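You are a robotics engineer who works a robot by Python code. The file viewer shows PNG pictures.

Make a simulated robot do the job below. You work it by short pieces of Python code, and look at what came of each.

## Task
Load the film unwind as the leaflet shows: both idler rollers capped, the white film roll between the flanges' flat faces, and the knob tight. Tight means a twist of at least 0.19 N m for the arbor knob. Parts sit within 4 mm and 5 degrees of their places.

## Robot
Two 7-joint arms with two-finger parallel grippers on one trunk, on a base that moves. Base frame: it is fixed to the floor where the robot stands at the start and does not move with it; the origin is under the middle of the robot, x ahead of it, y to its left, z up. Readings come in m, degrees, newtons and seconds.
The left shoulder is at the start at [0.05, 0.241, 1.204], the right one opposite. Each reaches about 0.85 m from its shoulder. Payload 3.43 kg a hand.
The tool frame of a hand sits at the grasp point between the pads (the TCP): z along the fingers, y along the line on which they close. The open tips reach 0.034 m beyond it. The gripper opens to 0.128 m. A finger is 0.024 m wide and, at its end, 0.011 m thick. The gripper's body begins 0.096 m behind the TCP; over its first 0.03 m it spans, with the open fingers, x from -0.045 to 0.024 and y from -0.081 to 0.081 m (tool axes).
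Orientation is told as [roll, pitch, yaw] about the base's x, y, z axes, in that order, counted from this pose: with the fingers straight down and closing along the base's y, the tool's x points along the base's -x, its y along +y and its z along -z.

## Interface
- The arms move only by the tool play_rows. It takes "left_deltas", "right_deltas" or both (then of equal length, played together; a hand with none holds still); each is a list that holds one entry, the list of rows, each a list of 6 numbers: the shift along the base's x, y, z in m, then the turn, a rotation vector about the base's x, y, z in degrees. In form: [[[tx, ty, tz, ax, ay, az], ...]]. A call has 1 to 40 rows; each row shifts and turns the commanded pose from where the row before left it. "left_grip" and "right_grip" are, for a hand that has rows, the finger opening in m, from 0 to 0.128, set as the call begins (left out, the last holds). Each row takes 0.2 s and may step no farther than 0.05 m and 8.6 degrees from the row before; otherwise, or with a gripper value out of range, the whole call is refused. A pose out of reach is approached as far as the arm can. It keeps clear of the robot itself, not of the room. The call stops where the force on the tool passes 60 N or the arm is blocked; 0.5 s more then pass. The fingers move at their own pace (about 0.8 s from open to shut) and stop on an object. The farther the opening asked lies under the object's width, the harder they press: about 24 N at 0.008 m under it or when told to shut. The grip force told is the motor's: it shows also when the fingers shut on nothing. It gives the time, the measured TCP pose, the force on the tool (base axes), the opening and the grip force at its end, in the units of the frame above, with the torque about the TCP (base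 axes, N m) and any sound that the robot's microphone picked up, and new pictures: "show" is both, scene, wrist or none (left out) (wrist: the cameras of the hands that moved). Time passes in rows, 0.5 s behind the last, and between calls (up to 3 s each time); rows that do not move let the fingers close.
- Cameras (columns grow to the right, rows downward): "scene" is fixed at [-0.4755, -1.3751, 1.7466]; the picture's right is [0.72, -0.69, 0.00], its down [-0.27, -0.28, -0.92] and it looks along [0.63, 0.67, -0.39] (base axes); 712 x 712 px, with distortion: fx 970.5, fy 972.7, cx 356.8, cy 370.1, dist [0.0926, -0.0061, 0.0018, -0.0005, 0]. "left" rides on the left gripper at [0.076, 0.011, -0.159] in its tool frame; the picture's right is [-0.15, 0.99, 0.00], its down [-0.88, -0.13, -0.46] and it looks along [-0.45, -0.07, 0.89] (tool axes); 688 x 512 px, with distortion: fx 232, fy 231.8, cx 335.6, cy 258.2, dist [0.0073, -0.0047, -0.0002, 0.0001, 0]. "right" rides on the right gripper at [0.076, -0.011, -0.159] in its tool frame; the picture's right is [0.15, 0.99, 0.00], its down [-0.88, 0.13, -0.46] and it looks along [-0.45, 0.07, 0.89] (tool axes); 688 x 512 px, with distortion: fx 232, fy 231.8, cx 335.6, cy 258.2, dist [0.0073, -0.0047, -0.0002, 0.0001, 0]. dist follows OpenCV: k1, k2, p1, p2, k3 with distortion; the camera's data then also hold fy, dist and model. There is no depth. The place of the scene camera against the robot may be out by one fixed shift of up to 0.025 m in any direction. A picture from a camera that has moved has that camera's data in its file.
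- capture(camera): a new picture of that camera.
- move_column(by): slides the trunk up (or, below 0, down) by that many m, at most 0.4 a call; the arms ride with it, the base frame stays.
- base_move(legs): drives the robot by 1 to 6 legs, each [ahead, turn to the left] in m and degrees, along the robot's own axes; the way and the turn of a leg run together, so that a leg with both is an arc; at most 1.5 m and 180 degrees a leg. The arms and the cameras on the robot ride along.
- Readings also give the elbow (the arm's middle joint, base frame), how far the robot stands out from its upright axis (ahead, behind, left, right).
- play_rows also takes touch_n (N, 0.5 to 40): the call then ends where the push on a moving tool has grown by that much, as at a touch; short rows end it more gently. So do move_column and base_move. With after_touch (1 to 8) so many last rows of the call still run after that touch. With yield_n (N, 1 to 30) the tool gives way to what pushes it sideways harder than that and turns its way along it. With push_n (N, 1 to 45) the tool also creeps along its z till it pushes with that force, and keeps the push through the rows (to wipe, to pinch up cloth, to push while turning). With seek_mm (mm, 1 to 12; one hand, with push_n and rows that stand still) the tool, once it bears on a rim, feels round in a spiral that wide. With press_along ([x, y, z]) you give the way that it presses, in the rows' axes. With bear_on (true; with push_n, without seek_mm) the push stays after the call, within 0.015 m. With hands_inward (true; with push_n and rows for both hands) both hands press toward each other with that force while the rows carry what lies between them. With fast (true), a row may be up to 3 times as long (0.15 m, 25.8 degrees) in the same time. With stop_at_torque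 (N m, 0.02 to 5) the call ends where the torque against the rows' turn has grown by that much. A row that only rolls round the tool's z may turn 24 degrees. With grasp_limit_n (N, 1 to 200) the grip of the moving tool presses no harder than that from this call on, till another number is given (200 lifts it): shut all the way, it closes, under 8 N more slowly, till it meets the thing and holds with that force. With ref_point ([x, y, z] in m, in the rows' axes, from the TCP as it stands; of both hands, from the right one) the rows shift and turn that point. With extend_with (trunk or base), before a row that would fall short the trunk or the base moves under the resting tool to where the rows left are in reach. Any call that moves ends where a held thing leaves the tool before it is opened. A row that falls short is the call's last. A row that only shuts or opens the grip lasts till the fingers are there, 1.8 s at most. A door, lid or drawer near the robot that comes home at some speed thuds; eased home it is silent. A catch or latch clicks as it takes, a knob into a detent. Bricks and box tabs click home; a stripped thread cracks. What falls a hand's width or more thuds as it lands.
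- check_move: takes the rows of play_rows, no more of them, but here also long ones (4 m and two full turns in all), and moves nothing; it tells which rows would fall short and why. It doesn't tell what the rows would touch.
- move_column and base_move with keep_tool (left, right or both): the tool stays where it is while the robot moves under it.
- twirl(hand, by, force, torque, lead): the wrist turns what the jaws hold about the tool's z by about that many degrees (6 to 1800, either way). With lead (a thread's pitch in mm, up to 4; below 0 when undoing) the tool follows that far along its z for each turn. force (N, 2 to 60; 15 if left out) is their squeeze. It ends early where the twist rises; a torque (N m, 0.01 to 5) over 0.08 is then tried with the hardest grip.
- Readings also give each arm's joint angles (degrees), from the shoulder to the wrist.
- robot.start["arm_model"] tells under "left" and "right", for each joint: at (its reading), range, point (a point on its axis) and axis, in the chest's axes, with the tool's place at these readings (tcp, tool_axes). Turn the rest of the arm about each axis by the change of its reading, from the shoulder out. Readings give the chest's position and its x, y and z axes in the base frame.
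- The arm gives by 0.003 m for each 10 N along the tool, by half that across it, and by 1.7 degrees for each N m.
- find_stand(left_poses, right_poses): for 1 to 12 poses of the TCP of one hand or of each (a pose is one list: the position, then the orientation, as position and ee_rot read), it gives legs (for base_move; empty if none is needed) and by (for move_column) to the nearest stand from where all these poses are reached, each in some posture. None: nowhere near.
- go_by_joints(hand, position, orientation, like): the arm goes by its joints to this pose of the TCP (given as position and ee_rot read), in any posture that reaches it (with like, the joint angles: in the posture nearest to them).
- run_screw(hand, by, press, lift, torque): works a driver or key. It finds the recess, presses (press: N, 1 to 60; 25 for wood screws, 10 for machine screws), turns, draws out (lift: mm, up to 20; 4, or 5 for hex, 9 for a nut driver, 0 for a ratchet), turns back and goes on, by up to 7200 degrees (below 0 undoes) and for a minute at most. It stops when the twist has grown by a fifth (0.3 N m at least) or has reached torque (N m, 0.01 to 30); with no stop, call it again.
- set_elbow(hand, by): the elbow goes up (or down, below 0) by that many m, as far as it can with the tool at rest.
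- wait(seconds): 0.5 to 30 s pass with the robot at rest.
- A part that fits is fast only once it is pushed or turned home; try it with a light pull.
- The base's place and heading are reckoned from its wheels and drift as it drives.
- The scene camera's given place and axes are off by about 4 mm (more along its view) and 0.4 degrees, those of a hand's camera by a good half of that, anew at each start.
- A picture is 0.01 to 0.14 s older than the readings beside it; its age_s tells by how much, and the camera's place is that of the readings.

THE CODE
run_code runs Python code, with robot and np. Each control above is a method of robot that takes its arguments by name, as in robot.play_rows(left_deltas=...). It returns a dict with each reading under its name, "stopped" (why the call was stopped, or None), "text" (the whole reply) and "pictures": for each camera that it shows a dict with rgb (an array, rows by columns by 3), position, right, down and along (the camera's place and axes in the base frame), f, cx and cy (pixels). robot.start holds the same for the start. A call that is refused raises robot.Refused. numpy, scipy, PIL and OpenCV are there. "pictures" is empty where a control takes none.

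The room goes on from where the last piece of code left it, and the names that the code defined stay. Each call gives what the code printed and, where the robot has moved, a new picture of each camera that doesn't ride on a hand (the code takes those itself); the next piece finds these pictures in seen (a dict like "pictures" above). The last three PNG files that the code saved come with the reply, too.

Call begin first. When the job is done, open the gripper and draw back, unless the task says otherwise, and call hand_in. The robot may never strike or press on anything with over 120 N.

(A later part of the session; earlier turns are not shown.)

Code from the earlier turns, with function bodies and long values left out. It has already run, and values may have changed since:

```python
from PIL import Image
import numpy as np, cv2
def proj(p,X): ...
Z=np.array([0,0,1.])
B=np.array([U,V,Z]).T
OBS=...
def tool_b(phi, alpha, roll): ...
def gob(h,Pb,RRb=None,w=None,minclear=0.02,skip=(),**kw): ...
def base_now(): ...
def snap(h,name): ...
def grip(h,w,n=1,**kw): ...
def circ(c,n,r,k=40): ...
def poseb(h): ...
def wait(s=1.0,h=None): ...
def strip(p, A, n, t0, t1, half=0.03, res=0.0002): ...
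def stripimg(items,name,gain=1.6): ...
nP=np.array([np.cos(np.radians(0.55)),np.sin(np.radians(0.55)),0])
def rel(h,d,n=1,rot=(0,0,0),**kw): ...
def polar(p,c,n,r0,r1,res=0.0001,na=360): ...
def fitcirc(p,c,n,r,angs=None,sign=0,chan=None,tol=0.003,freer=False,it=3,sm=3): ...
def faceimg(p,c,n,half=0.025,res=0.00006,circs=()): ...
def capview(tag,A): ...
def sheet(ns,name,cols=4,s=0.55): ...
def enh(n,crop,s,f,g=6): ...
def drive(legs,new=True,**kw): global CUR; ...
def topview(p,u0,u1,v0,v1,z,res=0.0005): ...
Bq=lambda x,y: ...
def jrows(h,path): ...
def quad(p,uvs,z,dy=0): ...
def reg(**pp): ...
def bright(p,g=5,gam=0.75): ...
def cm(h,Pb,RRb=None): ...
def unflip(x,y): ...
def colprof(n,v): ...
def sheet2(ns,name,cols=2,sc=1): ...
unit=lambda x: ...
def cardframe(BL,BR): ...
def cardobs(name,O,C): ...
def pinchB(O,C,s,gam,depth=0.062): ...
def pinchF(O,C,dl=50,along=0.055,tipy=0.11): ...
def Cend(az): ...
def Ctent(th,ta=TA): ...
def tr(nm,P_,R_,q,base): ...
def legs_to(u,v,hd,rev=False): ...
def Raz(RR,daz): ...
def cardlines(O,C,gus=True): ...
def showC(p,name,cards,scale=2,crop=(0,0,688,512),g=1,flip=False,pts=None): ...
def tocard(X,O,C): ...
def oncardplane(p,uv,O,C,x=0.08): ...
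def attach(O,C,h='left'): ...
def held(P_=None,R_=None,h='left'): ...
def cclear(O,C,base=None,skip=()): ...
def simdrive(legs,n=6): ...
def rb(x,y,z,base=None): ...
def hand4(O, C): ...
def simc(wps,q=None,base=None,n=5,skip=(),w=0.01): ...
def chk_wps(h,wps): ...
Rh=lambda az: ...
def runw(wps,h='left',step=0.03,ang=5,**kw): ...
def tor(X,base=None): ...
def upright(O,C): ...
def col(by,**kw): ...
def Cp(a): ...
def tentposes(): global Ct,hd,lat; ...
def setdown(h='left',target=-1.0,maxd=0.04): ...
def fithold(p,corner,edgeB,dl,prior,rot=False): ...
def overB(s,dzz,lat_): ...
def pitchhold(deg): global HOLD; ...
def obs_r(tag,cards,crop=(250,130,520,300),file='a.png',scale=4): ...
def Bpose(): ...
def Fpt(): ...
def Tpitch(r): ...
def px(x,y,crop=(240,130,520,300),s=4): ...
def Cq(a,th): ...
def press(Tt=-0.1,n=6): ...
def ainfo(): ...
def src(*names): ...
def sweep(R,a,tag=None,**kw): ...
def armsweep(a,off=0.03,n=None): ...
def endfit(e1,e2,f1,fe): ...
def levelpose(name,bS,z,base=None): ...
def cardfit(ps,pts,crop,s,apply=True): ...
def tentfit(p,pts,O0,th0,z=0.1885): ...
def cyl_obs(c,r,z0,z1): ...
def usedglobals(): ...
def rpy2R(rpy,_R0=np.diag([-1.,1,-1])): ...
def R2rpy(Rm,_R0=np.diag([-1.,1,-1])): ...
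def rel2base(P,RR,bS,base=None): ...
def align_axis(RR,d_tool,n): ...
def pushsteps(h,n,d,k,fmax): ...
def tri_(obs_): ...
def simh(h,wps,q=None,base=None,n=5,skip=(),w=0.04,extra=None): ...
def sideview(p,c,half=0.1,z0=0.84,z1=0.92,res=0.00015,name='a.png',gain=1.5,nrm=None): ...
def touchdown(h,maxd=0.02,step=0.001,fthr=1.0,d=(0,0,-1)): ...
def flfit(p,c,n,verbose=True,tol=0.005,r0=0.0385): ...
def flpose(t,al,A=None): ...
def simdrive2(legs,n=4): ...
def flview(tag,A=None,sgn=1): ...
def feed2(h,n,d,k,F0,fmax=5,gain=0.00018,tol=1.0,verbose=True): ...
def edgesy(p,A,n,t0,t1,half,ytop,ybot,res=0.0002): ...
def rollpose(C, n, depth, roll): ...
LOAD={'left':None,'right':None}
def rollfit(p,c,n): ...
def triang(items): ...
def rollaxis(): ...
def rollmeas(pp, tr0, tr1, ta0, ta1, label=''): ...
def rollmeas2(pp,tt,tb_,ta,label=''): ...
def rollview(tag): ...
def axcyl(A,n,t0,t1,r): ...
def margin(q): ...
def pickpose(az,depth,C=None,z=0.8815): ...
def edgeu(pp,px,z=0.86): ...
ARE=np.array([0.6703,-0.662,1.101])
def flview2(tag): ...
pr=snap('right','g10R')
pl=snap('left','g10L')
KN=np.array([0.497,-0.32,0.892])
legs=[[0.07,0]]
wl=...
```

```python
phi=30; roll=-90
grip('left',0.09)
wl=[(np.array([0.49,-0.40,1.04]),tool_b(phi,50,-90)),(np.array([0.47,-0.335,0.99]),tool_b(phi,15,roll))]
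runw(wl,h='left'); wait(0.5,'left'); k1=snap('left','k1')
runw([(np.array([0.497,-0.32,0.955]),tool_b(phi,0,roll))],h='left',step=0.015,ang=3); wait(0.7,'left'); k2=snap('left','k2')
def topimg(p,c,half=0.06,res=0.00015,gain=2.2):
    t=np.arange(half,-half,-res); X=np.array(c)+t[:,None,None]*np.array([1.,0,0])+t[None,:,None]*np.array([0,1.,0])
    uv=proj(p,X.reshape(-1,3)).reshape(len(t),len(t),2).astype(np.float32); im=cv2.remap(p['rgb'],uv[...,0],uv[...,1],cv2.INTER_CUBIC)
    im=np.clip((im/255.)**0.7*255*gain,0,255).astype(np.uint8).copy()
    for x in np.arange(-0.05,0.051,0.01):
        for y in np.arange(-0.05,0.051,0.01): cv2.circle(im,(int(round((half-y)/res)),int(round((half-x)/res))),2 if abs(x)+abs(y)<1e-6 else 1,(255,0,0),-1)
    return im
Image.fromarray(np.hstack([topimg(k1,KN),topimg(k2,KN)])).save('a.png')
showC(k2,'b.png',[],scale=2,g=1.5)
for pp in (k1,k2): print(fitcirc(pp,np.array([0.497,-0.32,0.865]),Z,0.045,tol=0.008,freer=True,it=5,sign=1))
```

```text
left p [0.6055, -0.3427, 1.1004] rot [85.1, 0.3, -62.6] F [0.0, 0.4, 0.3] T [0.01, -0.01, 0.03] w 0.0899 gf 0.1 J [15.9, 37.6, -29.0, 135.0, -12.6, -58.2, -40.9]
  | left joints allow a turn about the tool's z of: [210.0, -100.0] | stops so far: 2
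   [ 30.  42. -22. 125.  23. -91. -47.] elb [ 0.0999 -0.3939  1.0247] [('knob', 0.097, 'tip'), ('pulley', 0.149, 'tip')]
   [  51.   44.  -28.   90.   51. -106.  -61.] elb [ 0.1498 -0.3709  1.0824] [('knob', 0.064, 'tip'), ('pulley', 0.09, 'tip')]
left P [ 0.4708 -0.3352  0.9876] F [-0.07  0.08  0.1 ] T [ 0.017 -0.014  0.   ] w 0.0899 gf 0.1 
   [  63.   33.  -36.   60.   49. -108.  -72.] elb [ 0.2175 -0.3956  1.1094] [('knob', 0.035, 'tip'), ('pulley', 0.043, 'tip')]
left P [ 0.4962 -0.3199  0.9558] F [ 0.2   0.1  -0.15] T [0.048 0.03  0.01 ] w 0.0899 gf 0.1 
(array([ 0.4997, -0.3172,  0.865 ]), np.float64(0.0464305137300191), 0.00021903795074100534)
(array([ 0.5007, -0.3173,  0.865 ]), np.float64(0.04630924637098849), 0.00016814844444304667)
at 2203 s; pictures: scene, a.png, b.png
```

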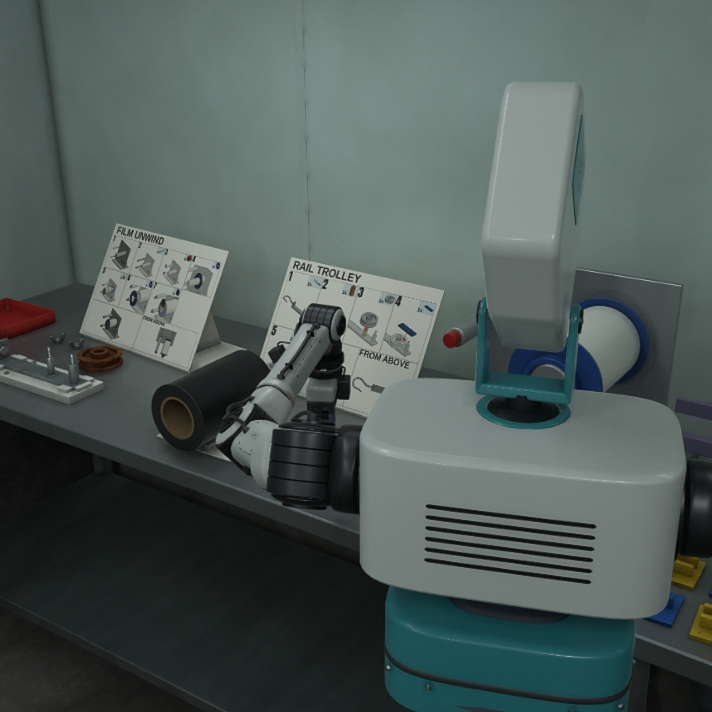

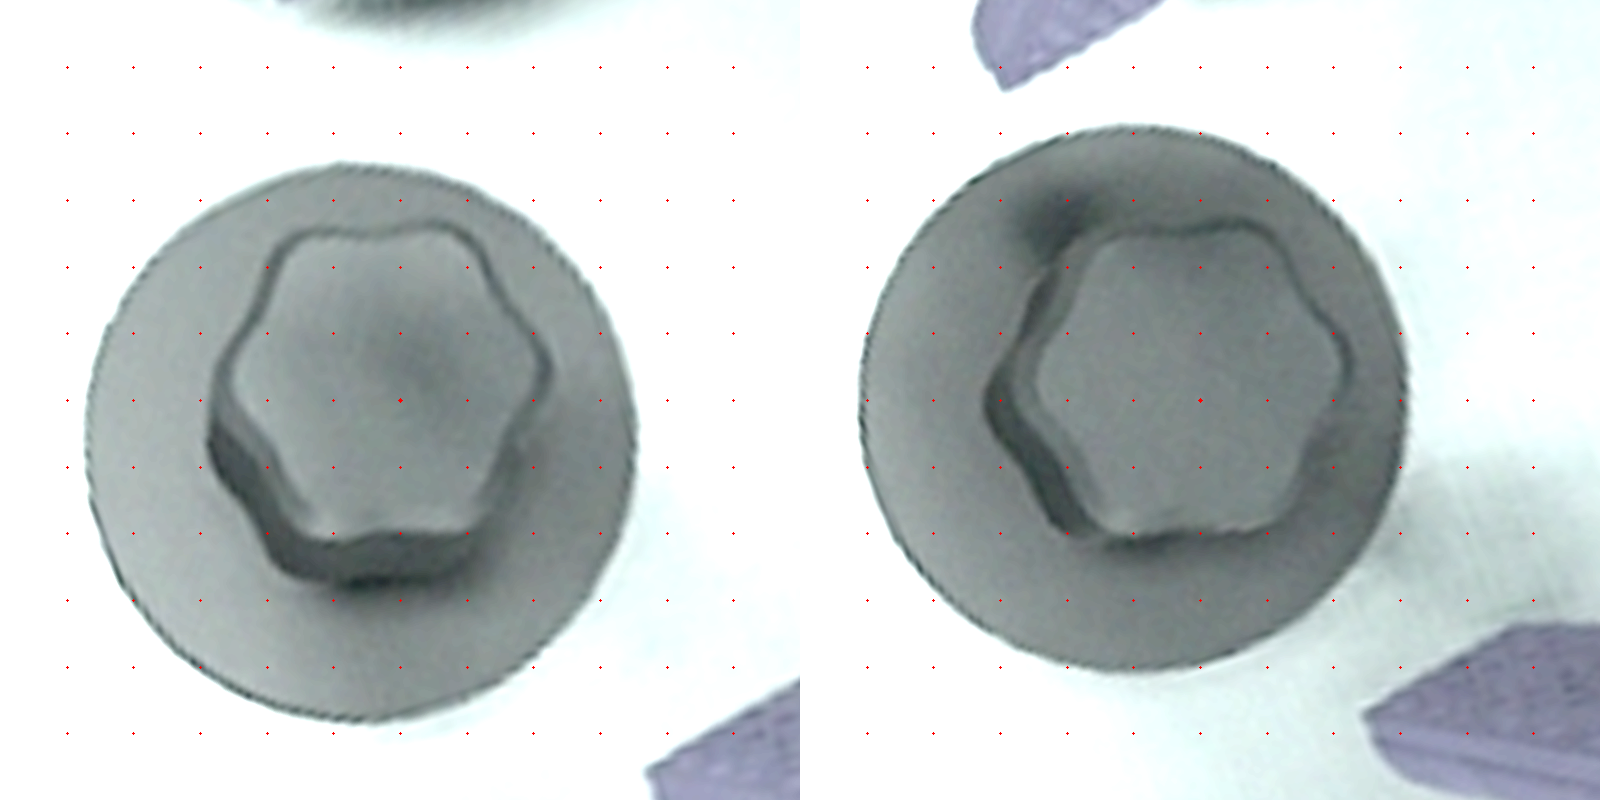

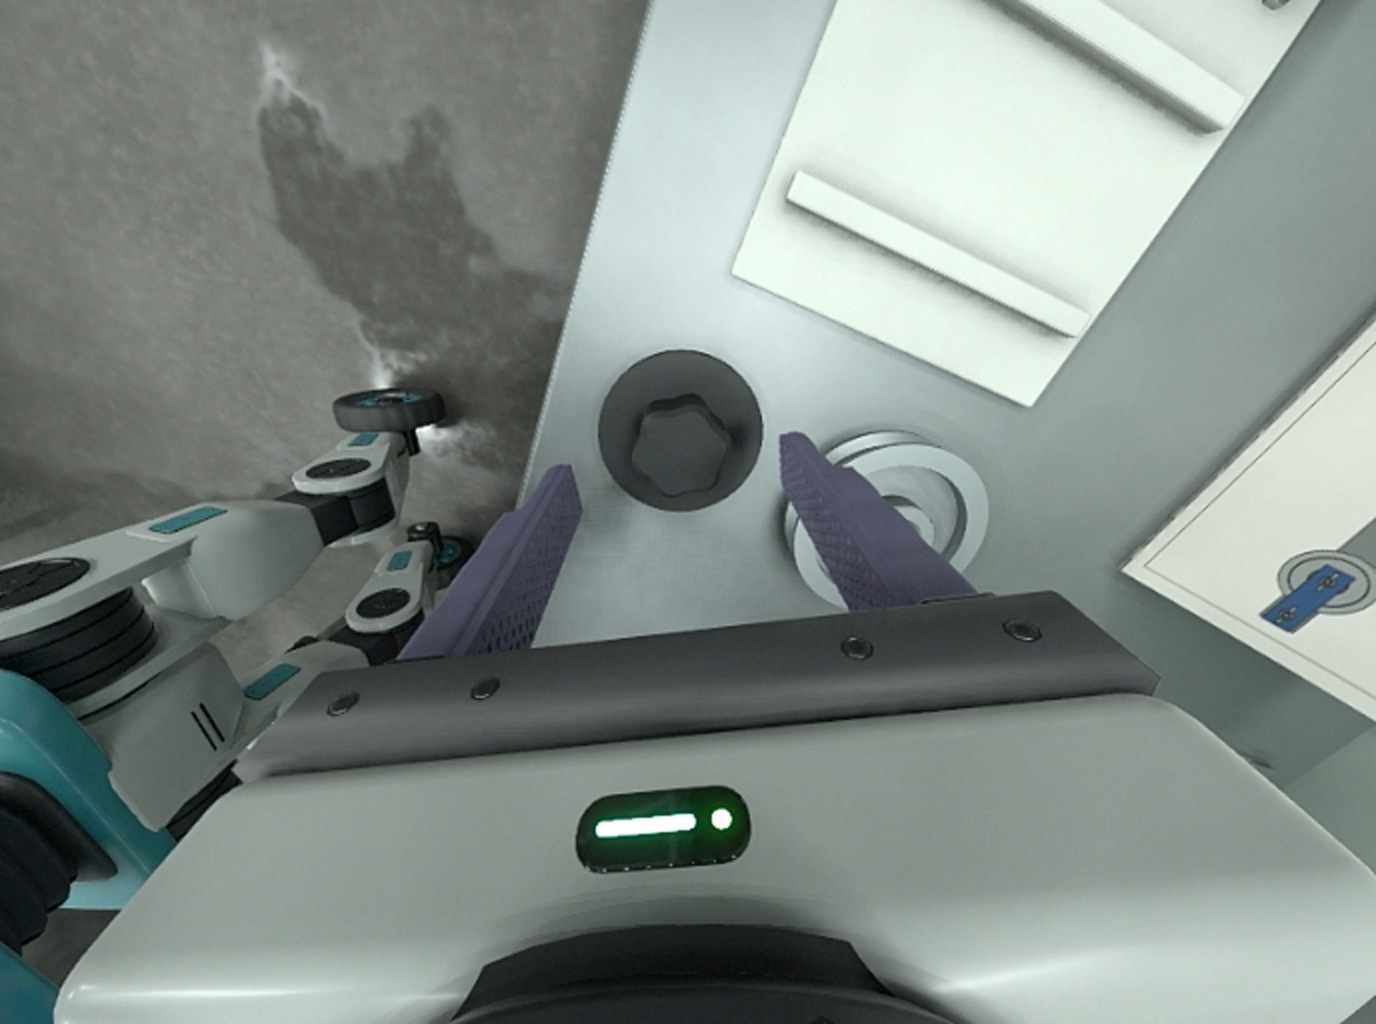

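```python
KN=np.array([0.5005,-0.3175,0.892]); Rk=tool_b(30,0,-63)
grip('left',0.064)
gob('left',np.r_[KN[:2],0.945],Rk,skip=('knob',),quiet=True,step=0.01,ang=4)
gob('left',np.r_[KN[:2],0.912],Rk,skip=('knob',),quiet=True,step=0.006,touch_n=2.5); wait(0.7,'left')
k3=snap('left','k3'); P_,R_=poseb('left')
print(fitcirc(k3,np.array([0.5005,-0.3175,0.865]),Z,0.0463,tol=0.004,freer=True,it=4,sign=1,angs=[(35,145),(235,305)]))
tips=np.array([P_+R_@np.array([x,y,0.034]) for x in (-0.012,0.012) for y in (-0.032,0.032)])
showC(k3,'a.png',[],scale=5,g=2,crop=(240,150,440,300),pts=np.vstack([tips,circ(np.r_[P_[:2],0.865],Z,0.0463,36),np.r_[P_[:2],0.894][None]]))
```

```text
left p [0.544, -0.167, 0.9557] rot [0.3, 0.4, -47.4] F [0.3, -1.1, -0.5] T [-0.01, -0.01, -0.05] w 0.0639 gf 0.1 J [63.0, 33.1, -35.6, 60.6, 49.0, -108.4, -71.8]
  | left joints allow a turn about the tool's z of: [100.0, -250.0] | stops so far: 2
plan: worst (0.042, 'pulley', 'tip', 1.0) err 0.0 0.0   [  64.   34.  -40.   58.   52. -105.  -99.] elb [ 0.2174 -0.3934  1.1138] [('pulley', 0.042, 'tip'), ('pinU', 0.164, 'body'), ('pinL', 0.183, 'body')]
   [  64.   33.  -40.   57.   52. -105.  -99.] elb [ 0.2197 -0.3947  1.1146] [('pulley', 0.041, 'tip'), ('pinU', 0.163, 'body'), ('pinL', 0.182, 'body')]
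plan: worst (0.029, 'pulley', 'tip', 1.0) err 0.0 0.0   [  61.   33.  -40.   56.   51. -101. -100.] elb [ 0.2144 -0.3971  1.1009] [('pulley', 0.029, 'tip'), ('table', 0.153, 'body'), ('pinU', 0.175, 'body')]
   [  61.   33.  -40.   57.   51. -101.  -99.] elb [ 0.2142 -0.3974  1.1004] [('pulley', 0.028, 'tip'), ('table', 0.153, 'body'), ('pinU', 0.173, 'body')]
left P [ 0.5022 -0.318   0.9126] F [ 0.04 -0.15 -0.33] T [ 0.    0.   -0.02] w 0.0639 gf 0.0 
(array([ 0.5016, -0.3169,  0.865 ]), np.float64(0.04644938100442379), 0.00014667373783232225)
at 2208 s; pictures: scene, a.png
```

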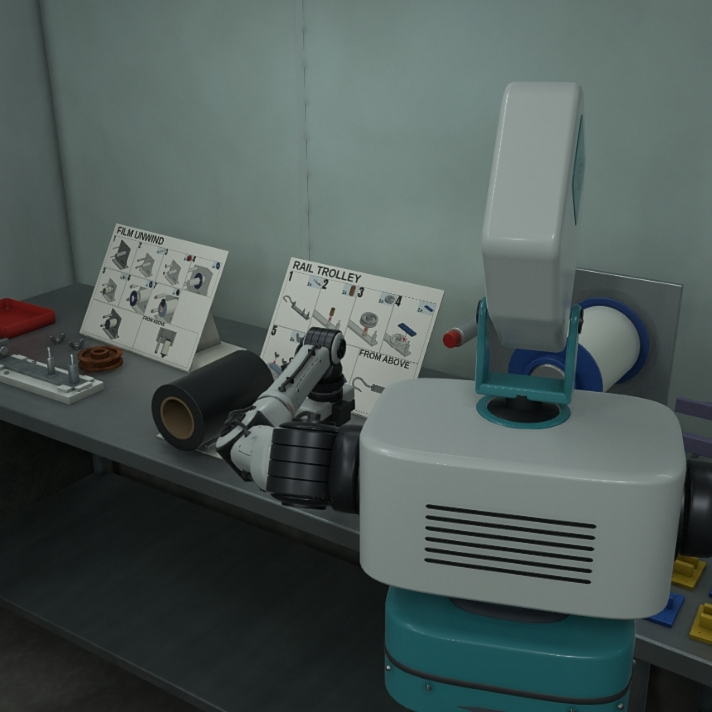

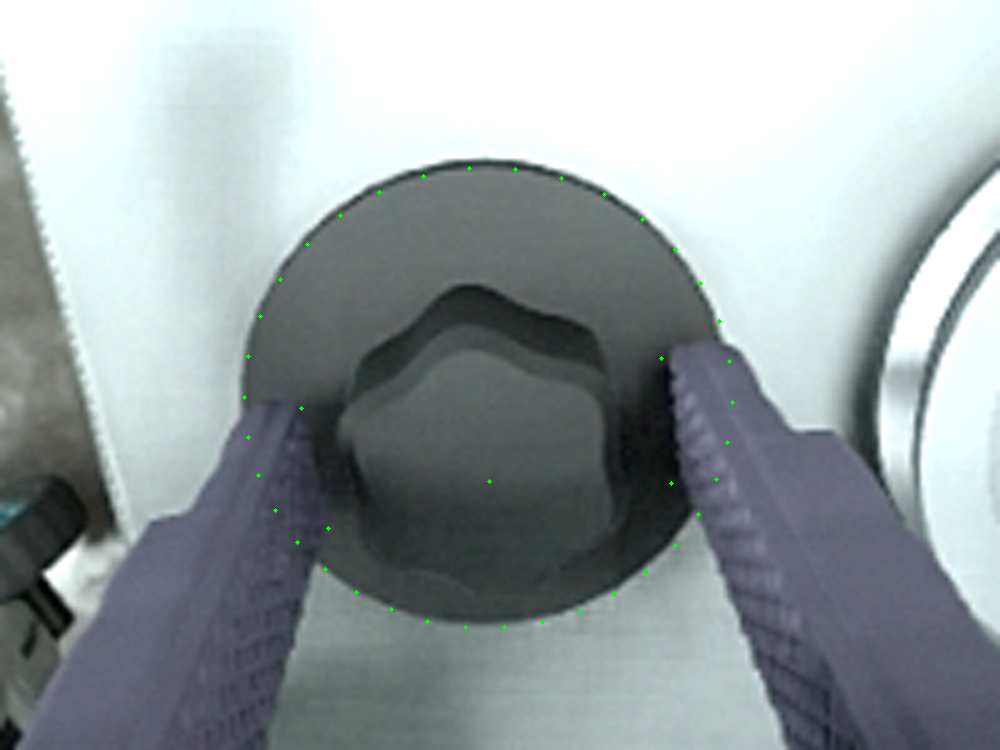

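```python
r=rel('left',(-0.0005,0,-0.008),4,touch_n=2); wait(0.5,'left')
grip('left',0.0,3); wait(0.7,'left')
Pk,Rk_=poseb('left')
rel('left',(0,0,0.02),5); wait(1,'left')
k4=snap('left','k4'); P_,R_=poseb('left')
KO=np.array([0,0,Pk[2]-0.860]); print('washer face in tool z',KO)
cw,rw,ew=fitcirc(k4,P_+R_@(KO-[0,0,0.005]),-R_[:,2],0.0463,tol=0.004,freer=True,it=4,sign=1,angs=[(35,145),(235,305)]); print(R_.T@(cw-P_),rw,ew)
showC(k4,'a.png',[],scale=5,g=2,crop=(240,150,440,300),pts=circ(P_+R_@(KO-[0,0,0.005]),R_[:,2],0.0463,36))
```

```text
left P [ 0.4997 -0.3168  0.9046] F [-0.4  1.  -0.9] T [ 0.01 -0.01  0.  ] w 0.0639  
left P [ 0.4996 -0.3167  0.9047] F [ 0.59  0.03 -0.04] T [0.   0.   0.01] w 0.0639 gf 0.0 
left p [0.5466, -0.1633, 0.9048] rot [0.1, 0.0, -74.5] F [-0.3, 0.3, -0.1] T [-0.03, 0.01, -0.03] w 0.0494 gf 24.3 J [60.3, 33.2, -39.9, 56.8, 51.1, -100.5, -99.5]
  | left joints allow a turn about the tool's z of: [70.0, -310.0] | stops so far: 2
left P [ 0.4995 -0.3167  0.9048] F [-0.25 -0.1   0.02] T [ 0.014  0.017 -0.01 ] w 0.0494 gf 23.8 
left P [ 0.4997 -0.3176  0.9231] F [ 0.7  0.6 -0.9] T [ 0.04 -0.02  0.  ] w 0.0494  
left P [ 0.4997 -0.3176  0.9231] F [ 0.1  -0.19 -1.23] T [-0.01   0.002 -0.02 ] w 0.0494 gf 23.8 
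washer face in tool z [0.     0.     0.0448]
[-0.0002  0.0007  0.0398] 0.04661044390092964 0.00013920574755431155
at 2215 s; pictures: scene, a.png
```

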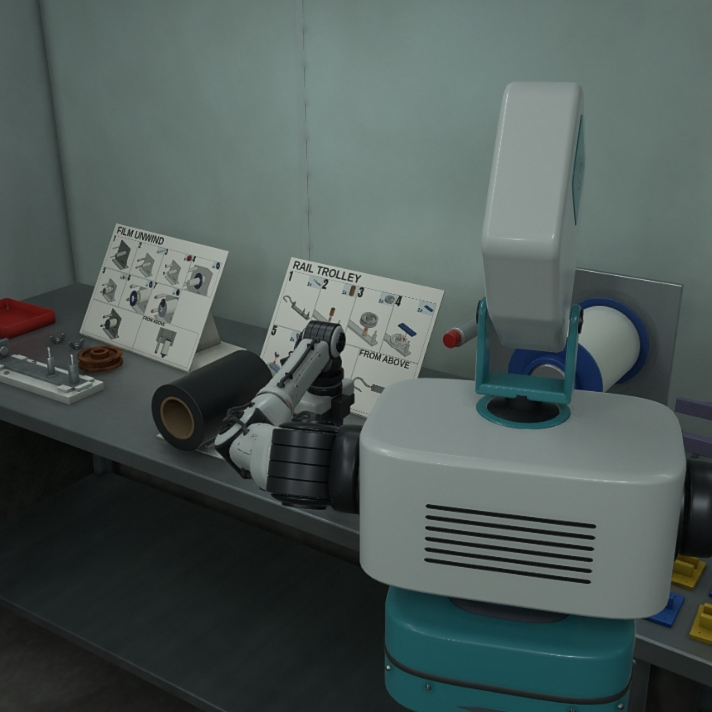

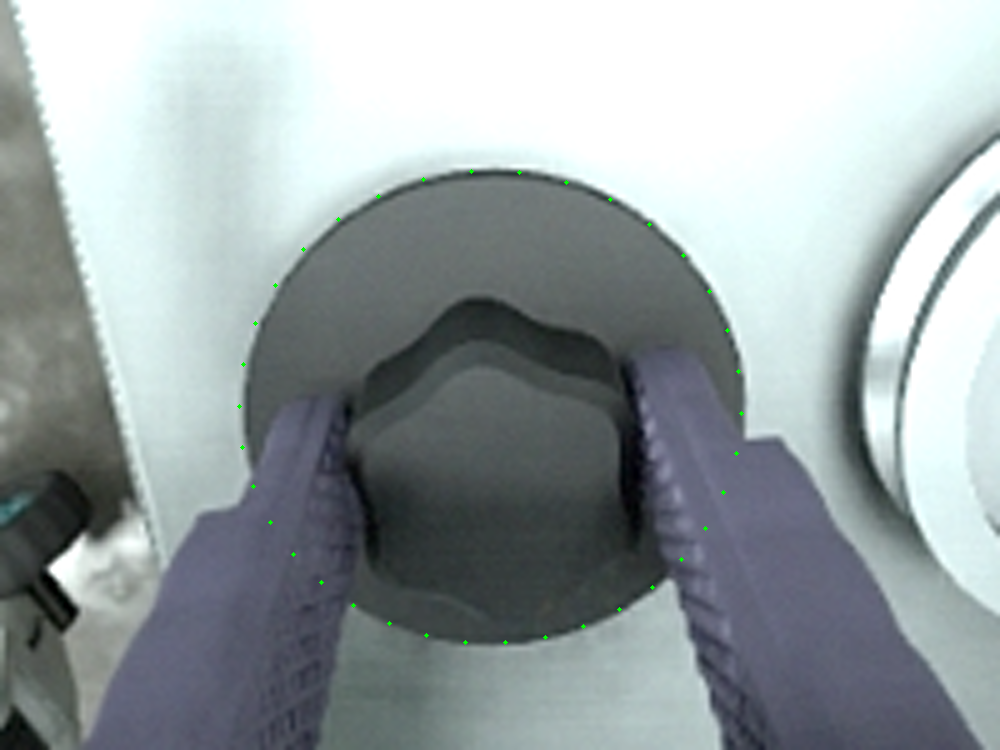

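```python
OBS.pop('knob')
th=np.radians(np.arange(0,360,20)); KP=np.vstack([KO+0.047*np.c_[np.cos(th),np.sin(th),0*th]])
LOAD['left']=KP
Rp=tool_b(0.55,90,-90)
wl=[(np.array([0.495,-0.322,0.97]),tool_b(30,0,-75)),(np.array([0.48,-0.345,1.0]),tool_b(30,18,-90)),(np.array([0.50,-0.41,1.05]),tool_b(28,50,-90)),(np.array([0.515,-0.53,1.09]),tool_b(15,82,-90)),(ARE+nP*(-0.021-0.045-0.0448),Rp)]
simh('left',wl,w=0.05,extra=KP); chk_wps('left',wl)
print(poseb('right'))
```

```text
[ 0.495 -0.322  0.97 ] arm ('pulley', 0.043, 'tip') load ('pulley', 0.029) e 0.0 [  65.   34.  -37.   61.   51. -110.  -86.] elb [ 0.22 -0.39  1.12]
[ 0.48  -0.345  1.   ] arm ('pulley', 0.071, 'tip') load ('pulley', 0.057) e 0.0 [  50.   42.  -27.   94.   48. -106.  -59.] elb [ 0.15 -0.37  1.08]
[ 0.5  -0.41  1.05] arm ('pulley', 0.112, 'tip') load ('table', 0.091) e 0.0 [ 37.  45. -27. 123.  27. -91. -44.] elb [ 0.11 -0.38  1.05]
[ 0.515 -0.53   1.09 ] arm ('pinU', 0.122, 'tip') load ('flO', 0.099) e 0.0 [ 22.  39. -39. 137. -14. -66. -35.] elb [ 0.08 -0.42  0.99]
[ 0.56  -0.663  1.101] arm ('arbor', 0.059, 'tip') load ('arbor', 0.053) e 0.0 [ 27.  25. -51. 128. -24. -56. -37.] elb [ 0.14 -0.47  0.96]
every row is in reach
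(array([ 0.6825, -0.8882,  1.085 ]), array([[-0.0051,  0.9999, -0.01  ],
       [-0.0011,  0.01  ,  0.9999],
       [ 1.    ,  0.0051,  0.001 ]]))
at 2215 s; pictures: scene
```

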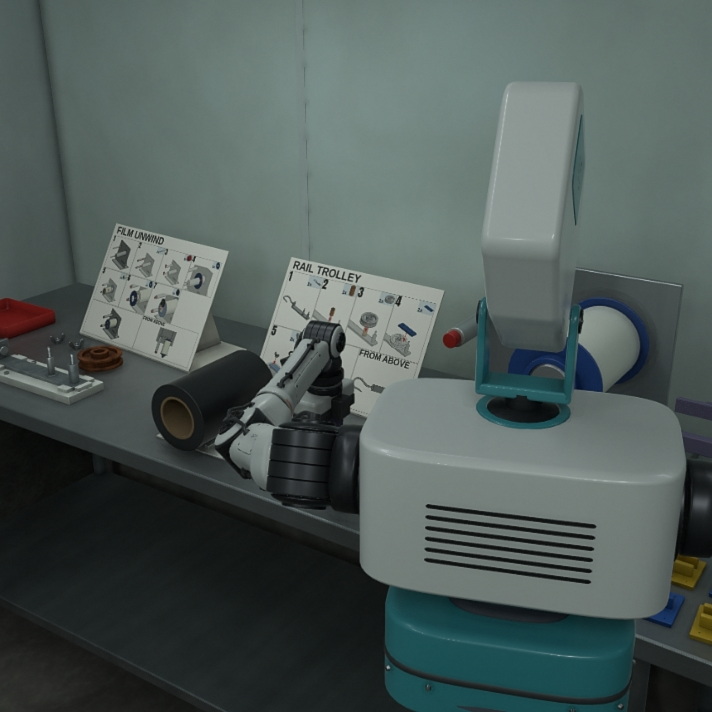

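```python
runw(wl,h='left',step=0.02,ang=4); wait(1,'left')
pr=snap('right','k5R'); pl=snap('left','k5L')
P_,R_=poseb('left')
stripimg([strip(pr,ARE,nP,-0.13,0.05,half=0.09,res=0.0002)],'b.png',gain=1.6)
showC(pl,'a.png',[],scale=3,g=1.5,crop=(170,90,520,340),pts=np.vstack([circ(ARE+nP*0.0195,nP,0.085,48),circ(ARE+nP*0.0015,nP,0.047,36)]))
```

```text
[  65.   34.  -37.   61.   51. -110.  -86.] elb [ 0.2168 -0.3916  1.1171] [('pulley', 0.066, 'tip'), ('pinU', 0.17, 'body')]
   [  52.   45.  -33.   94.   52. -103.  -57.] elb [ 0.1465 -0.3648  1.0926] [('pulley', 0.1, 'tip'), ('pinU', 0.189, 'body')]
   [ 41.  49. -33. 123.  29. -88. -39.] elb [ 0.1077 -0.3665  1.067 ] [('pulley', 0.152, 'tip'), ('pinU', 0.159, 'tip')]
   [ 26.  44. -44. 136. -14. -67. -30.] elb [ 0.0841 -0.3996  1.0141] [('flO', 0.122, 'tip'), ('pinU', 0.125, 'tip')]
   [ 31.  27. -56. 128. -25. -58. -32.] elb [ 0.1459 -0.4569  0.9781] [('arbor', 0.06, 'tip'), ('flO', 0.077, 'tip')]
left P [ 0.5593 -0.6631  1.1013] F [ 0.02  0.07 -1.2 ] T [-0.008  0.012  0.03 ] w 0.0494 gf 23.5
at 2225 s; pictures: scene, b.png, a.png
```

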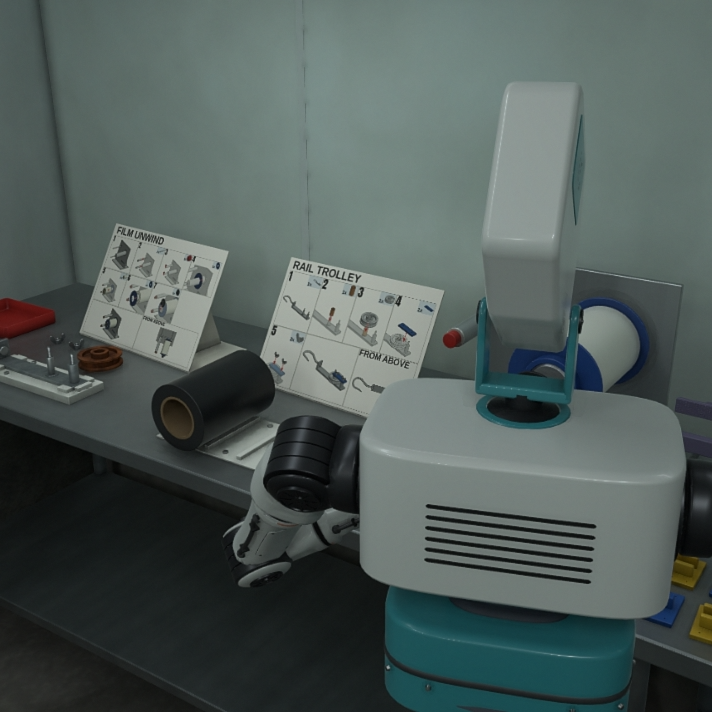

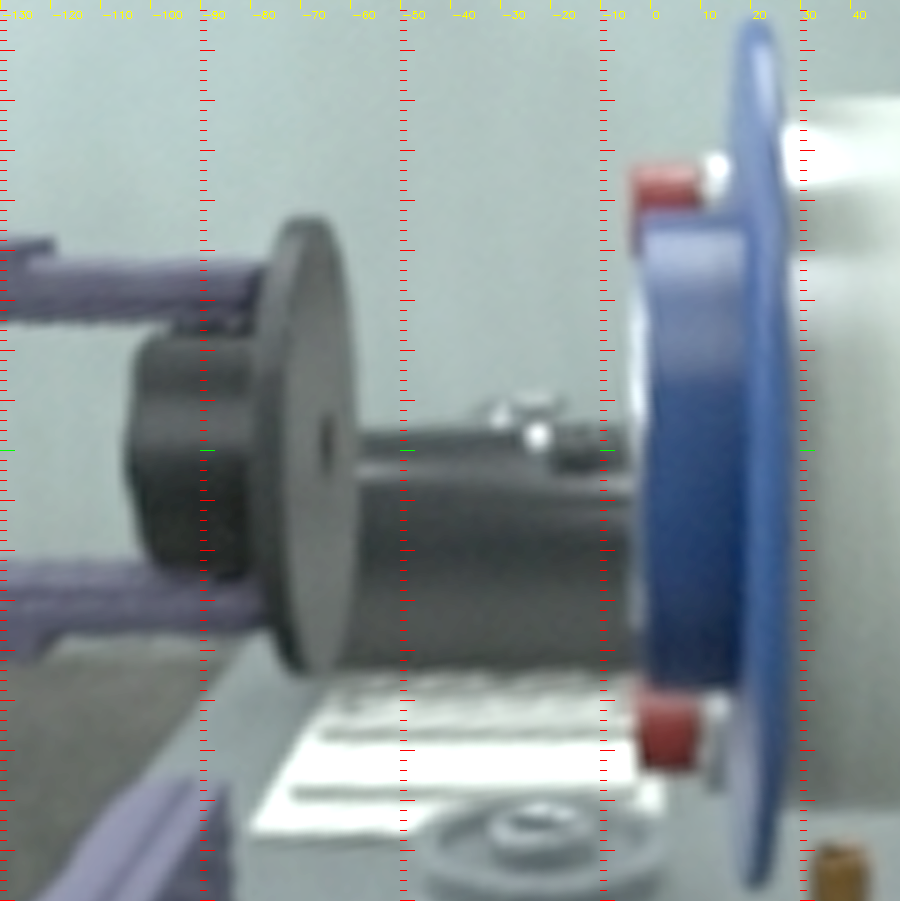

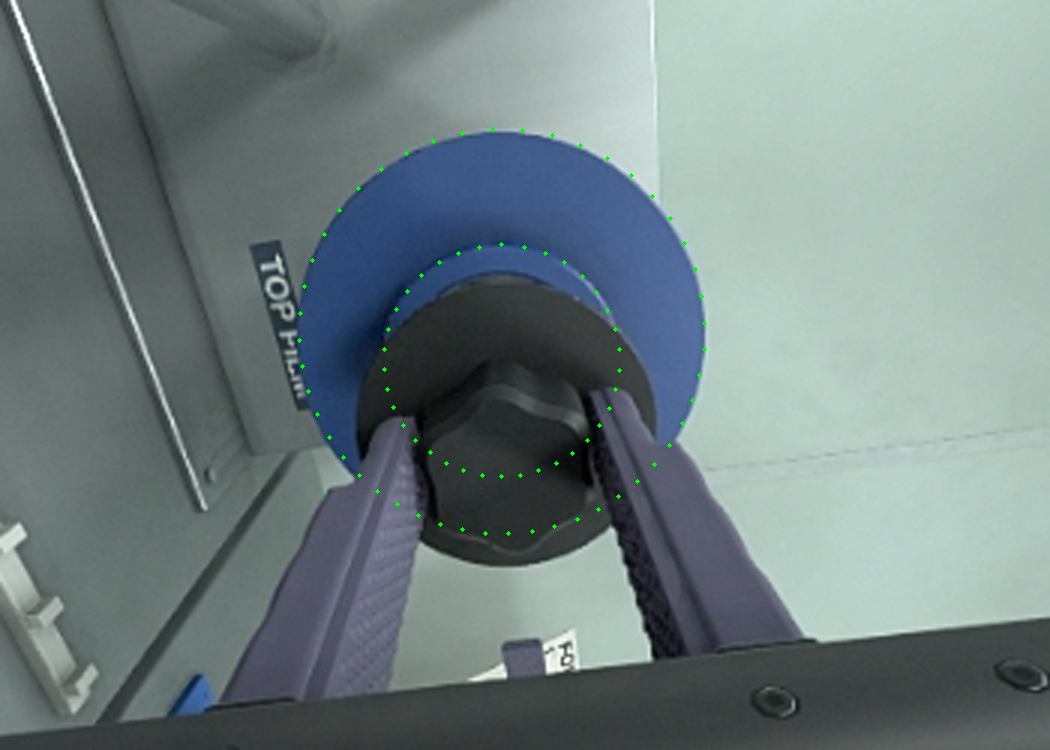

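```python
rel('right',(-0.02,0.06,-0.02),4)
r=rel('left',nP*0.037,8,touch_n=2.5); wait(1,'left')
def knview(tag):
    pr=snap('right',tag+'R'); pl=snap('left',tag+'L'); P_,R_=poseb('left'); cw=P_+R_@KO; t=(cw-ARE)@nP
    off=lambda c:np.round((c-ARE-nP*((c-ARE)@nP))[1:]*1000,1)
    xa=np.degrees(np.arctan2(R_[2,0],R_[1,0]))
    cf,rf,ef=fitcirc(pl,ARE+nP*0.019,nP,0.085,chan=[-1,0,1],sign=-1,freer=True,tol=0.004,angs=[(xa-100,xa+100)])
    ck,rk,ek=fitcirc(pl,cw-R_[:,2]*0.005,nP,0.0466,chan=[-1,0,1],sign=1,freer=False,tol=0.003,angs=[(xa-65,xa+65)])
    print('washer t',round(t,4),'model off',off(cw),'| flange',off(cf),round(rf,4),round(ef,4),'| washer',off(ck),round(rk,4),round(ek,4),'| axis',np.round(R_[:,2],4))
    stripimg([strip(pr,ARE,nP,-0.08,0.035,half=0.055,res=0.00011)],'b.png',gain=1.7)
    showC(pl,'a.png',[],scale=3,g=1.5,crop=(170,90,520,340),pts=np.vstack([circ(cf,nP,rf,48),circ(ck,nP,rk,36)]))
    return pr,pl,t
pr,pl,t=knview('k6')
```

```text
right P [ 0.6627 -0.8276  1.0643] F [0.7 0.5 0.5] T [-0.01  0.    0.  ] w 0.11  
left P [ 0.596  -0.6616  1.1017] F [-0.1 -0.6 -0.6] T [-0.    0.04 -0.01] w 0.0494  
left P [ 0.5961 -0.6615  1.1012] F [-0.2  -0.2  -1.12] T [-0.009  0.053 -0.04 ] w 0.0494 gf 23.9 
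washer t -0.0294 model off [1.4 0. ] | flange [-1.3 -0.3] 0.0859 0.0001 | washer [-0.3  1.4] 0.0466 0.0002 | axis [ 0.9999  0.0134 -0.0035]
at 2229 s; pictures: scene, b.png, a.png
```

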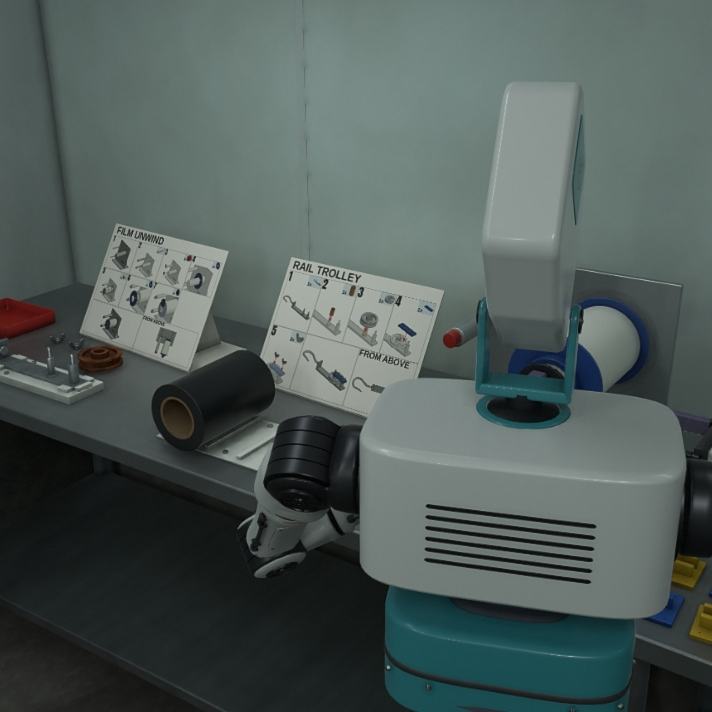

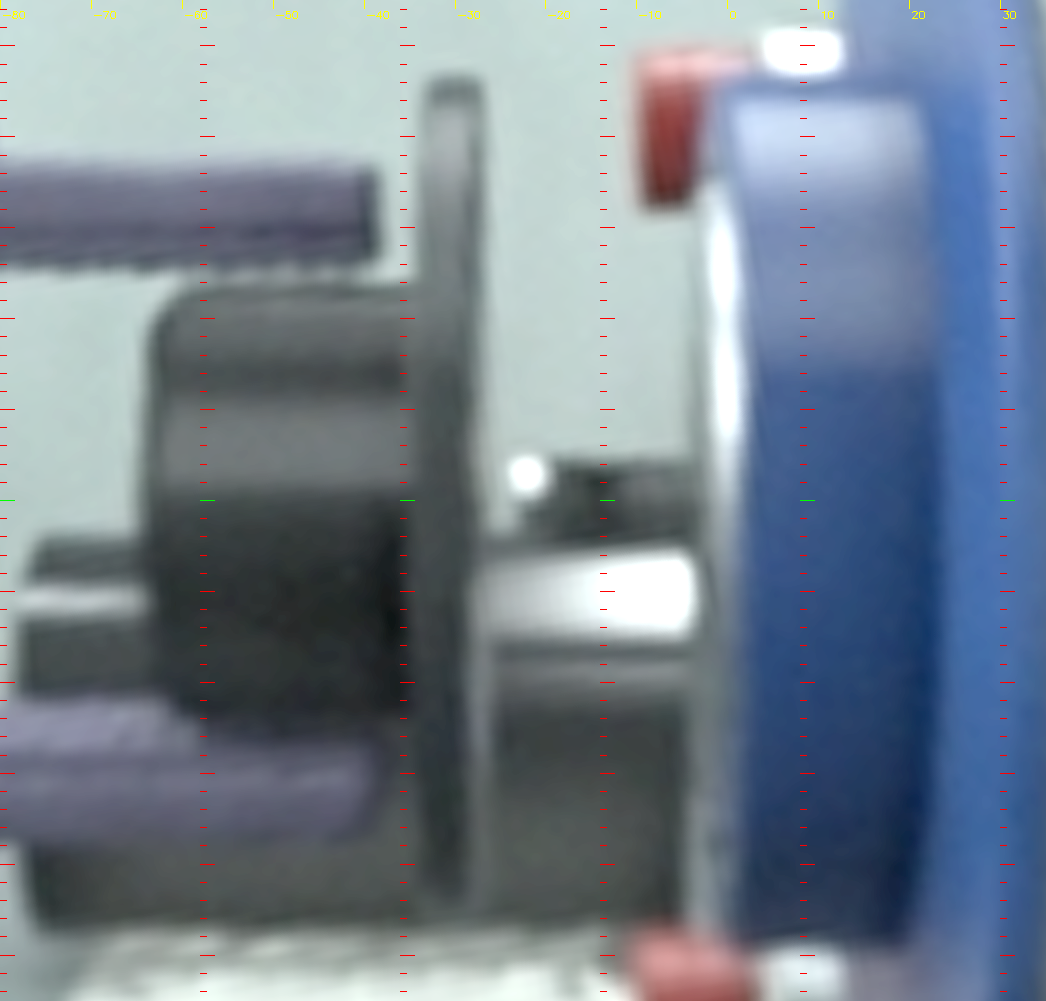

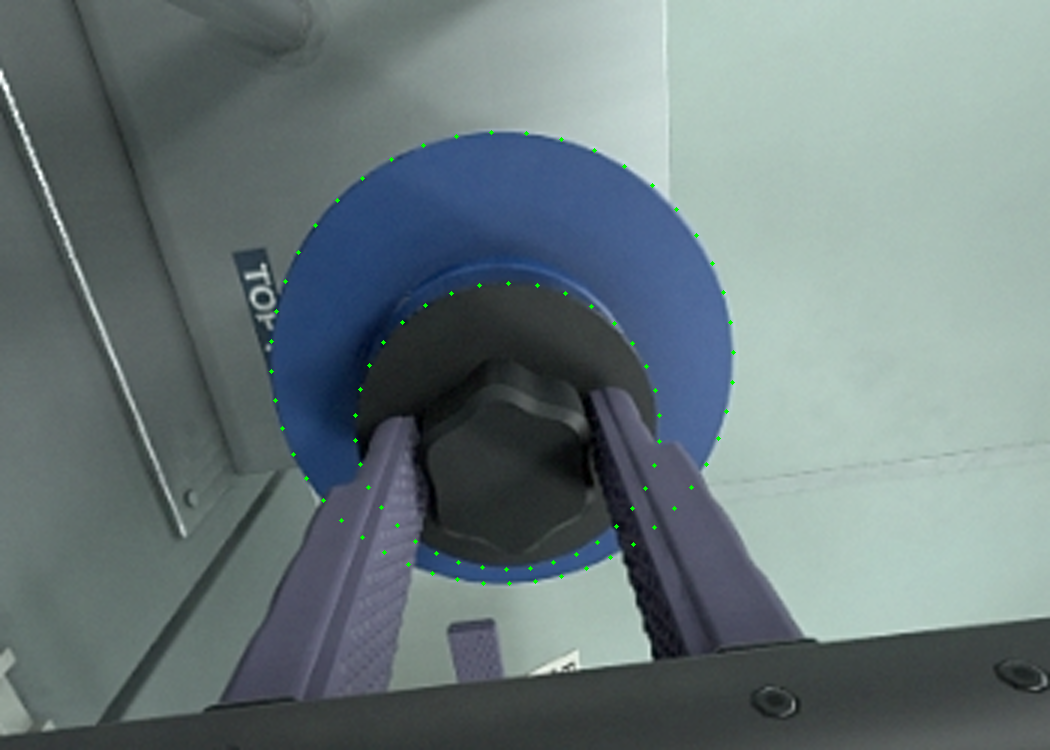

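```python
rel('left',(0,-0.0005,-0.0007),1)
r=wait(1,'left'); F0=B.T@np.array(r['left_mean force'])
ok=feed2('left',nP,0.001,14,F0,fmax=3,gain=0.0002,tol=1.0)
pr,pl,t=knview('k7')
```

```text
left P [ 0.5971 -0.6631  1.0997] F [-0.2  0.  -2. ] T [-0.03  0.07  0.01] w 0.0494  
left P [ 0.5971 -0.6629  1.1   ] F [-0.1  -0.03 -1.13] T [ 0.008  0.08  -0.02 ] w 0.0494 gf 23.8 
0 [-0.3 -0.2 -0.3] F [ 0.2  0.  -0.6] T [-0.01  0.03  0.01] 0.0494  
1 [1.1 0.5 1.1] F [ 0.5 -0.1 -0.2] T [-0.    0.04  0.  ] 0.0494  
2 [ 3.1 -0.2 -0.4] F [-0.1 -0.2  0.2] T [-0.06  0.06 -0.05] 0.0494  
3 [ 3.7 -0.   0.3] F [ 0.1  0.1 -0.1] T [ 0.    0.05 -0.01] 0.0494  
4 [ 4.6  0.1 -0.5] F [-0.3  0.2 -0.1] T [ 0.02  0.03 -0.03] 0.0494  
5 [ 4.6  0.2 -0.1] F [ 0.7  0.2 -0.5] T [-0.07  0.04 -0.02] 0.0494  
6 [6.3 1.9 0.1] F [ 0.2 -0.2 -0.6] T [0.   0.02 0.03] 0.0494  
7 [7.1 0.4 1.6] F [-0.1  0.2 -0.1] T [ 0.    0.06 -0.01] 0.0494  
8 [7.2 0.6 1.1] F [-0.1 -0.1 -0.2] T [-0.02  0.02 -0.02] 0.0494  
9 [ 9.5 -1.2  0.8] F [ 0.3 -0.1 -0.1] T [-0.01  0.02  0.02] 0.0494  
10 [11.6 -1.6  0.7] F [0.4 0.2 0. ] T [-0.03  0.05  0.03] 0.0494  
11 [11.6 -1.4  0.6] F [ 0.1 -0.  -0.3] T [0.03 0.02 0.07] 0.0494  
12 [13.1 -0.9 -0.5] F [0.  0.3 0.1] T [0.02 0.05 0.03] 0.0494  
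13 [14.  -0.3 -0.6] F [-0.   0.2 -0.3] T [0.   0.05 0.  ] 0.0494  
washer t -0.0144 model off [-0.5 -1.7] | flange [-0.9 -0.7] 0.086 0.0001 | washer [-0.3  0. ] 0.0466 0.0003 | axis [ 0.9999  0.0134 -0.0017]
at 2247 s; pictures: scene, b.png, a.png
```

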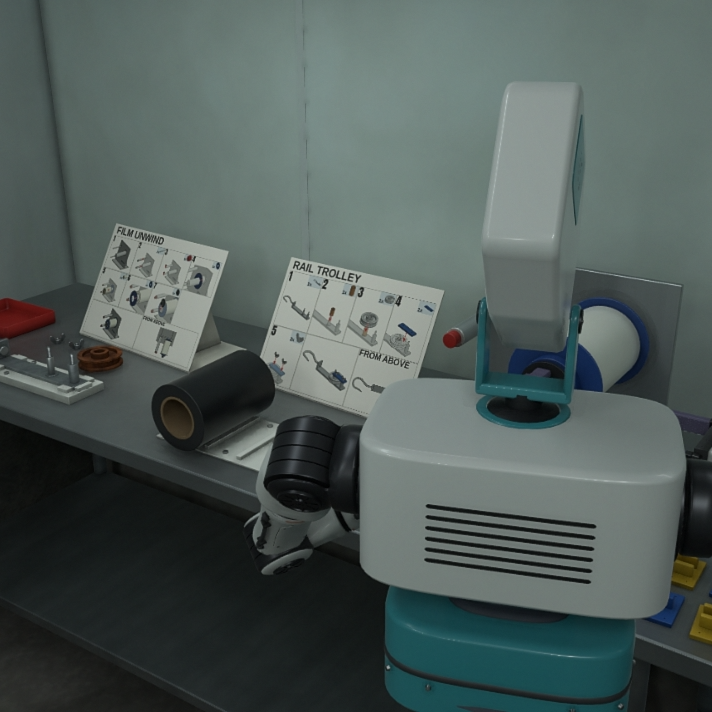

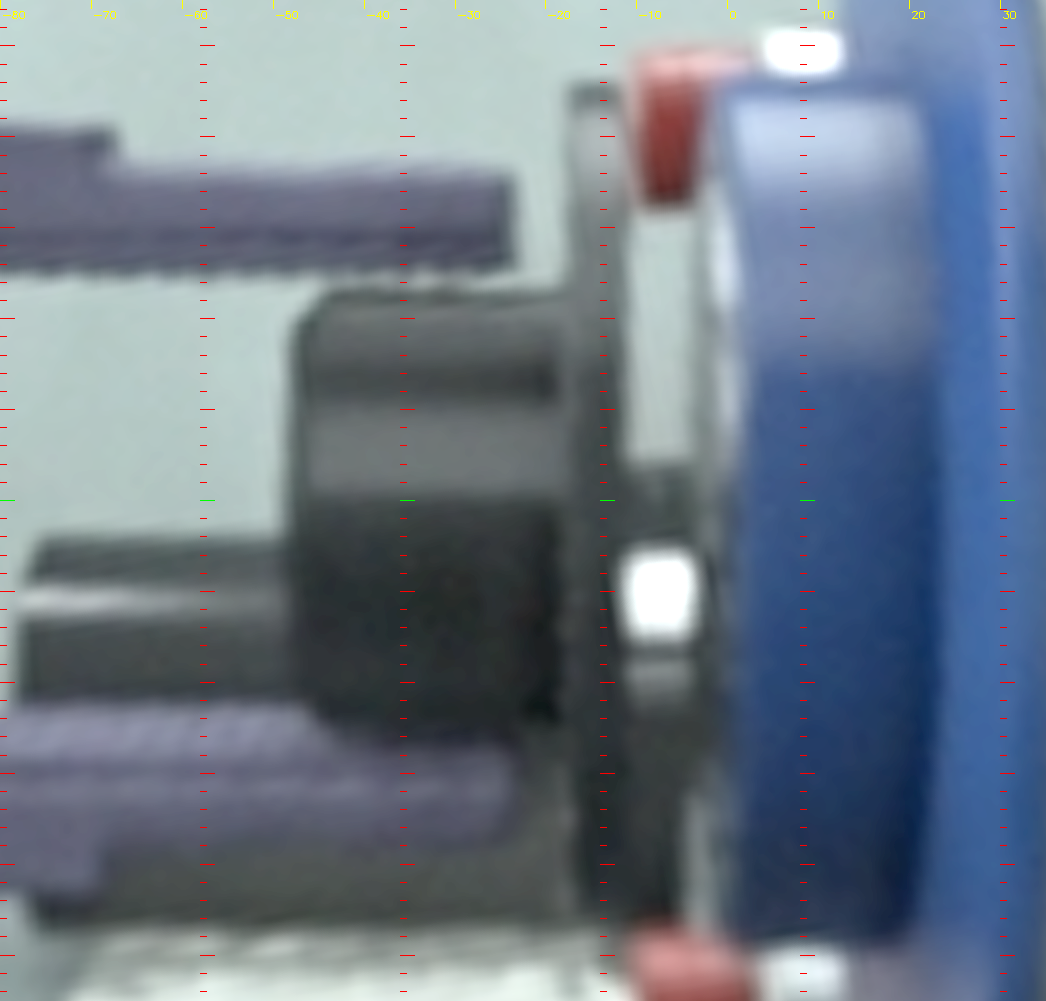

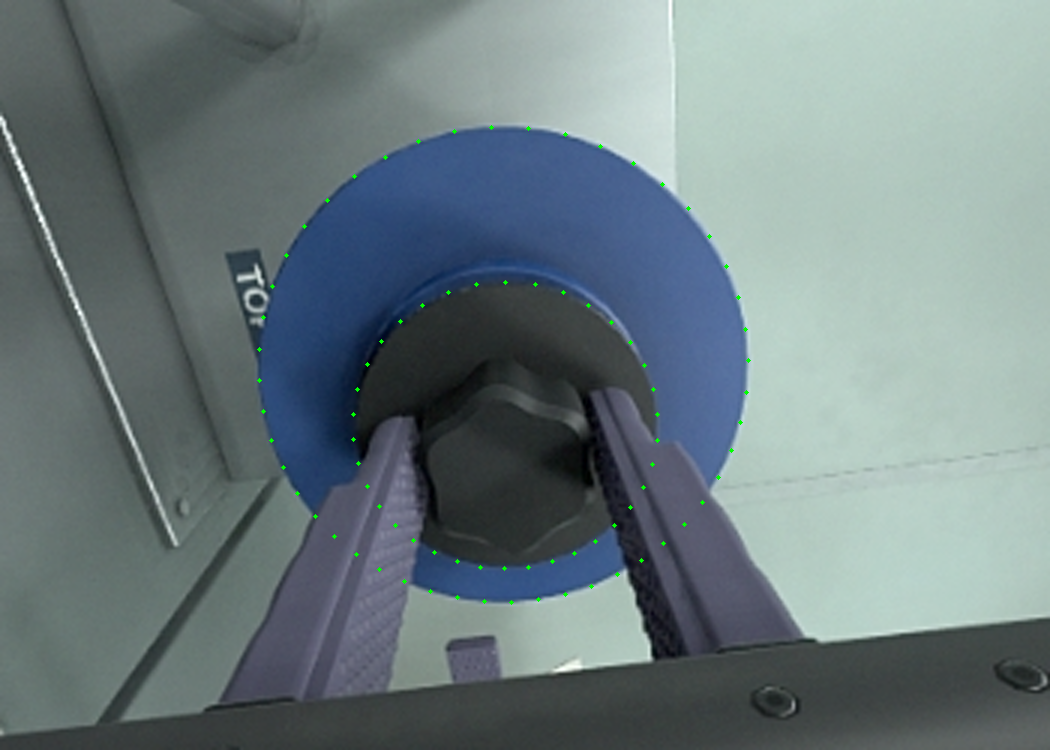

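```python
ok=feed2('left',nP,0.001,14,F0,fmax=3,gain=0.0002,tol=1.0)
pr,pl,t=knview('k8')
r=grip('left',0.0); print(r['text'][-900:])
```

```text
0 [1.6 0.5 0.4] F [0.4 0.  0. ] T [-0.01  0.04 -0.02] 0.0494  
1 [ 1.3 -0.2  0.9] F [0.  0.1 0. ] T [0.02 0.06 0.  ] 0.0494  
2 [ 3.4 -0.3 -0.8] F [ 0.9 -0.4 -0.4] T [-0.02  0.01 -0.06] 0.0494  
3 [ 3.4 -0.3 -0.8] F [ 0.  -0.1  0.4] T [ 0.01 -0.01 -0.02] 0.0494  
4 [ 3.4 -0.3 -0.8] F [-3.3  0.7  0. ] T [-0.01 -0.01 -0.03] 0.0494  
washer t -0.011 model off [-1.  -2.5] | flange [-1.6  0.9] 0.0857 0.0002 | washer [-1.3  1.3] 0.0466 0.0004 | axis [ 0.9999  0.0117 -0.0017]
left p [0.7341, -0.477, 1.0986] rot [89.9, 0.0, -76.8] F [-2.9, 0.6, -1.2] T [0.0, 0.0, -0.04] w 0.0494 gf 24.1 J [36.2, 22.1, -54.7, 116.9, -22.8, -52.9, -32.0]
  | left joints allow a turn about the tool's z of: [230.0, -90.0] | stops so far: 2
ft_mean force: [-3.57, -0.05, -0.78]
left_ft_torque: [0.0, 0.0, -0.04]
left_gripper_width: 0.0494
left_grip_force: 24.1
left_joint angles: [36.2, 22.1, -54.7, 116.9, -22.8, -52.9, -32.0]
left_elbow: [0.2674, -0.3838, 0.9847]
right_position: [0.8165, -0.6268, 1.0646]
right_ee_rot: [100.4, 89.7, 23.4]
right_wrist_force: [1.3, -0.4, -0.6]
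right_mean force: [0.1, 0.0, -0.03]
right_ft_torque: [0.01, 0.01, -0.03]
right_gripper_width: 0.11
right_grip_force: 0.1
right_joint angles: [56.8, 59.4, -71.0, 87.0, -4.5, 44.1, -106.0]
right_elbow: [0.7065, -1.1009, 1.1253]
left joints allow a turn about the tool's z of: [230.0, -90.0]
trunk travel left (down, up): [-0.388, 0.013]
robot x, y, heading: [0.2657, -0.7986, 33.7]
stands out: [0.628, 0.28, 0.41, 0.563]
chest position: [0.2643, -0.7974, 1.2164]
chest axes: [[0.832, 0.5548, 0.0003], [-0.5548, 0.832, -0.0003], [-0.0004, 0.0, 1.0]]
stops so far: 2
at 2253 s; pictures: scene, b.png, a.png
```

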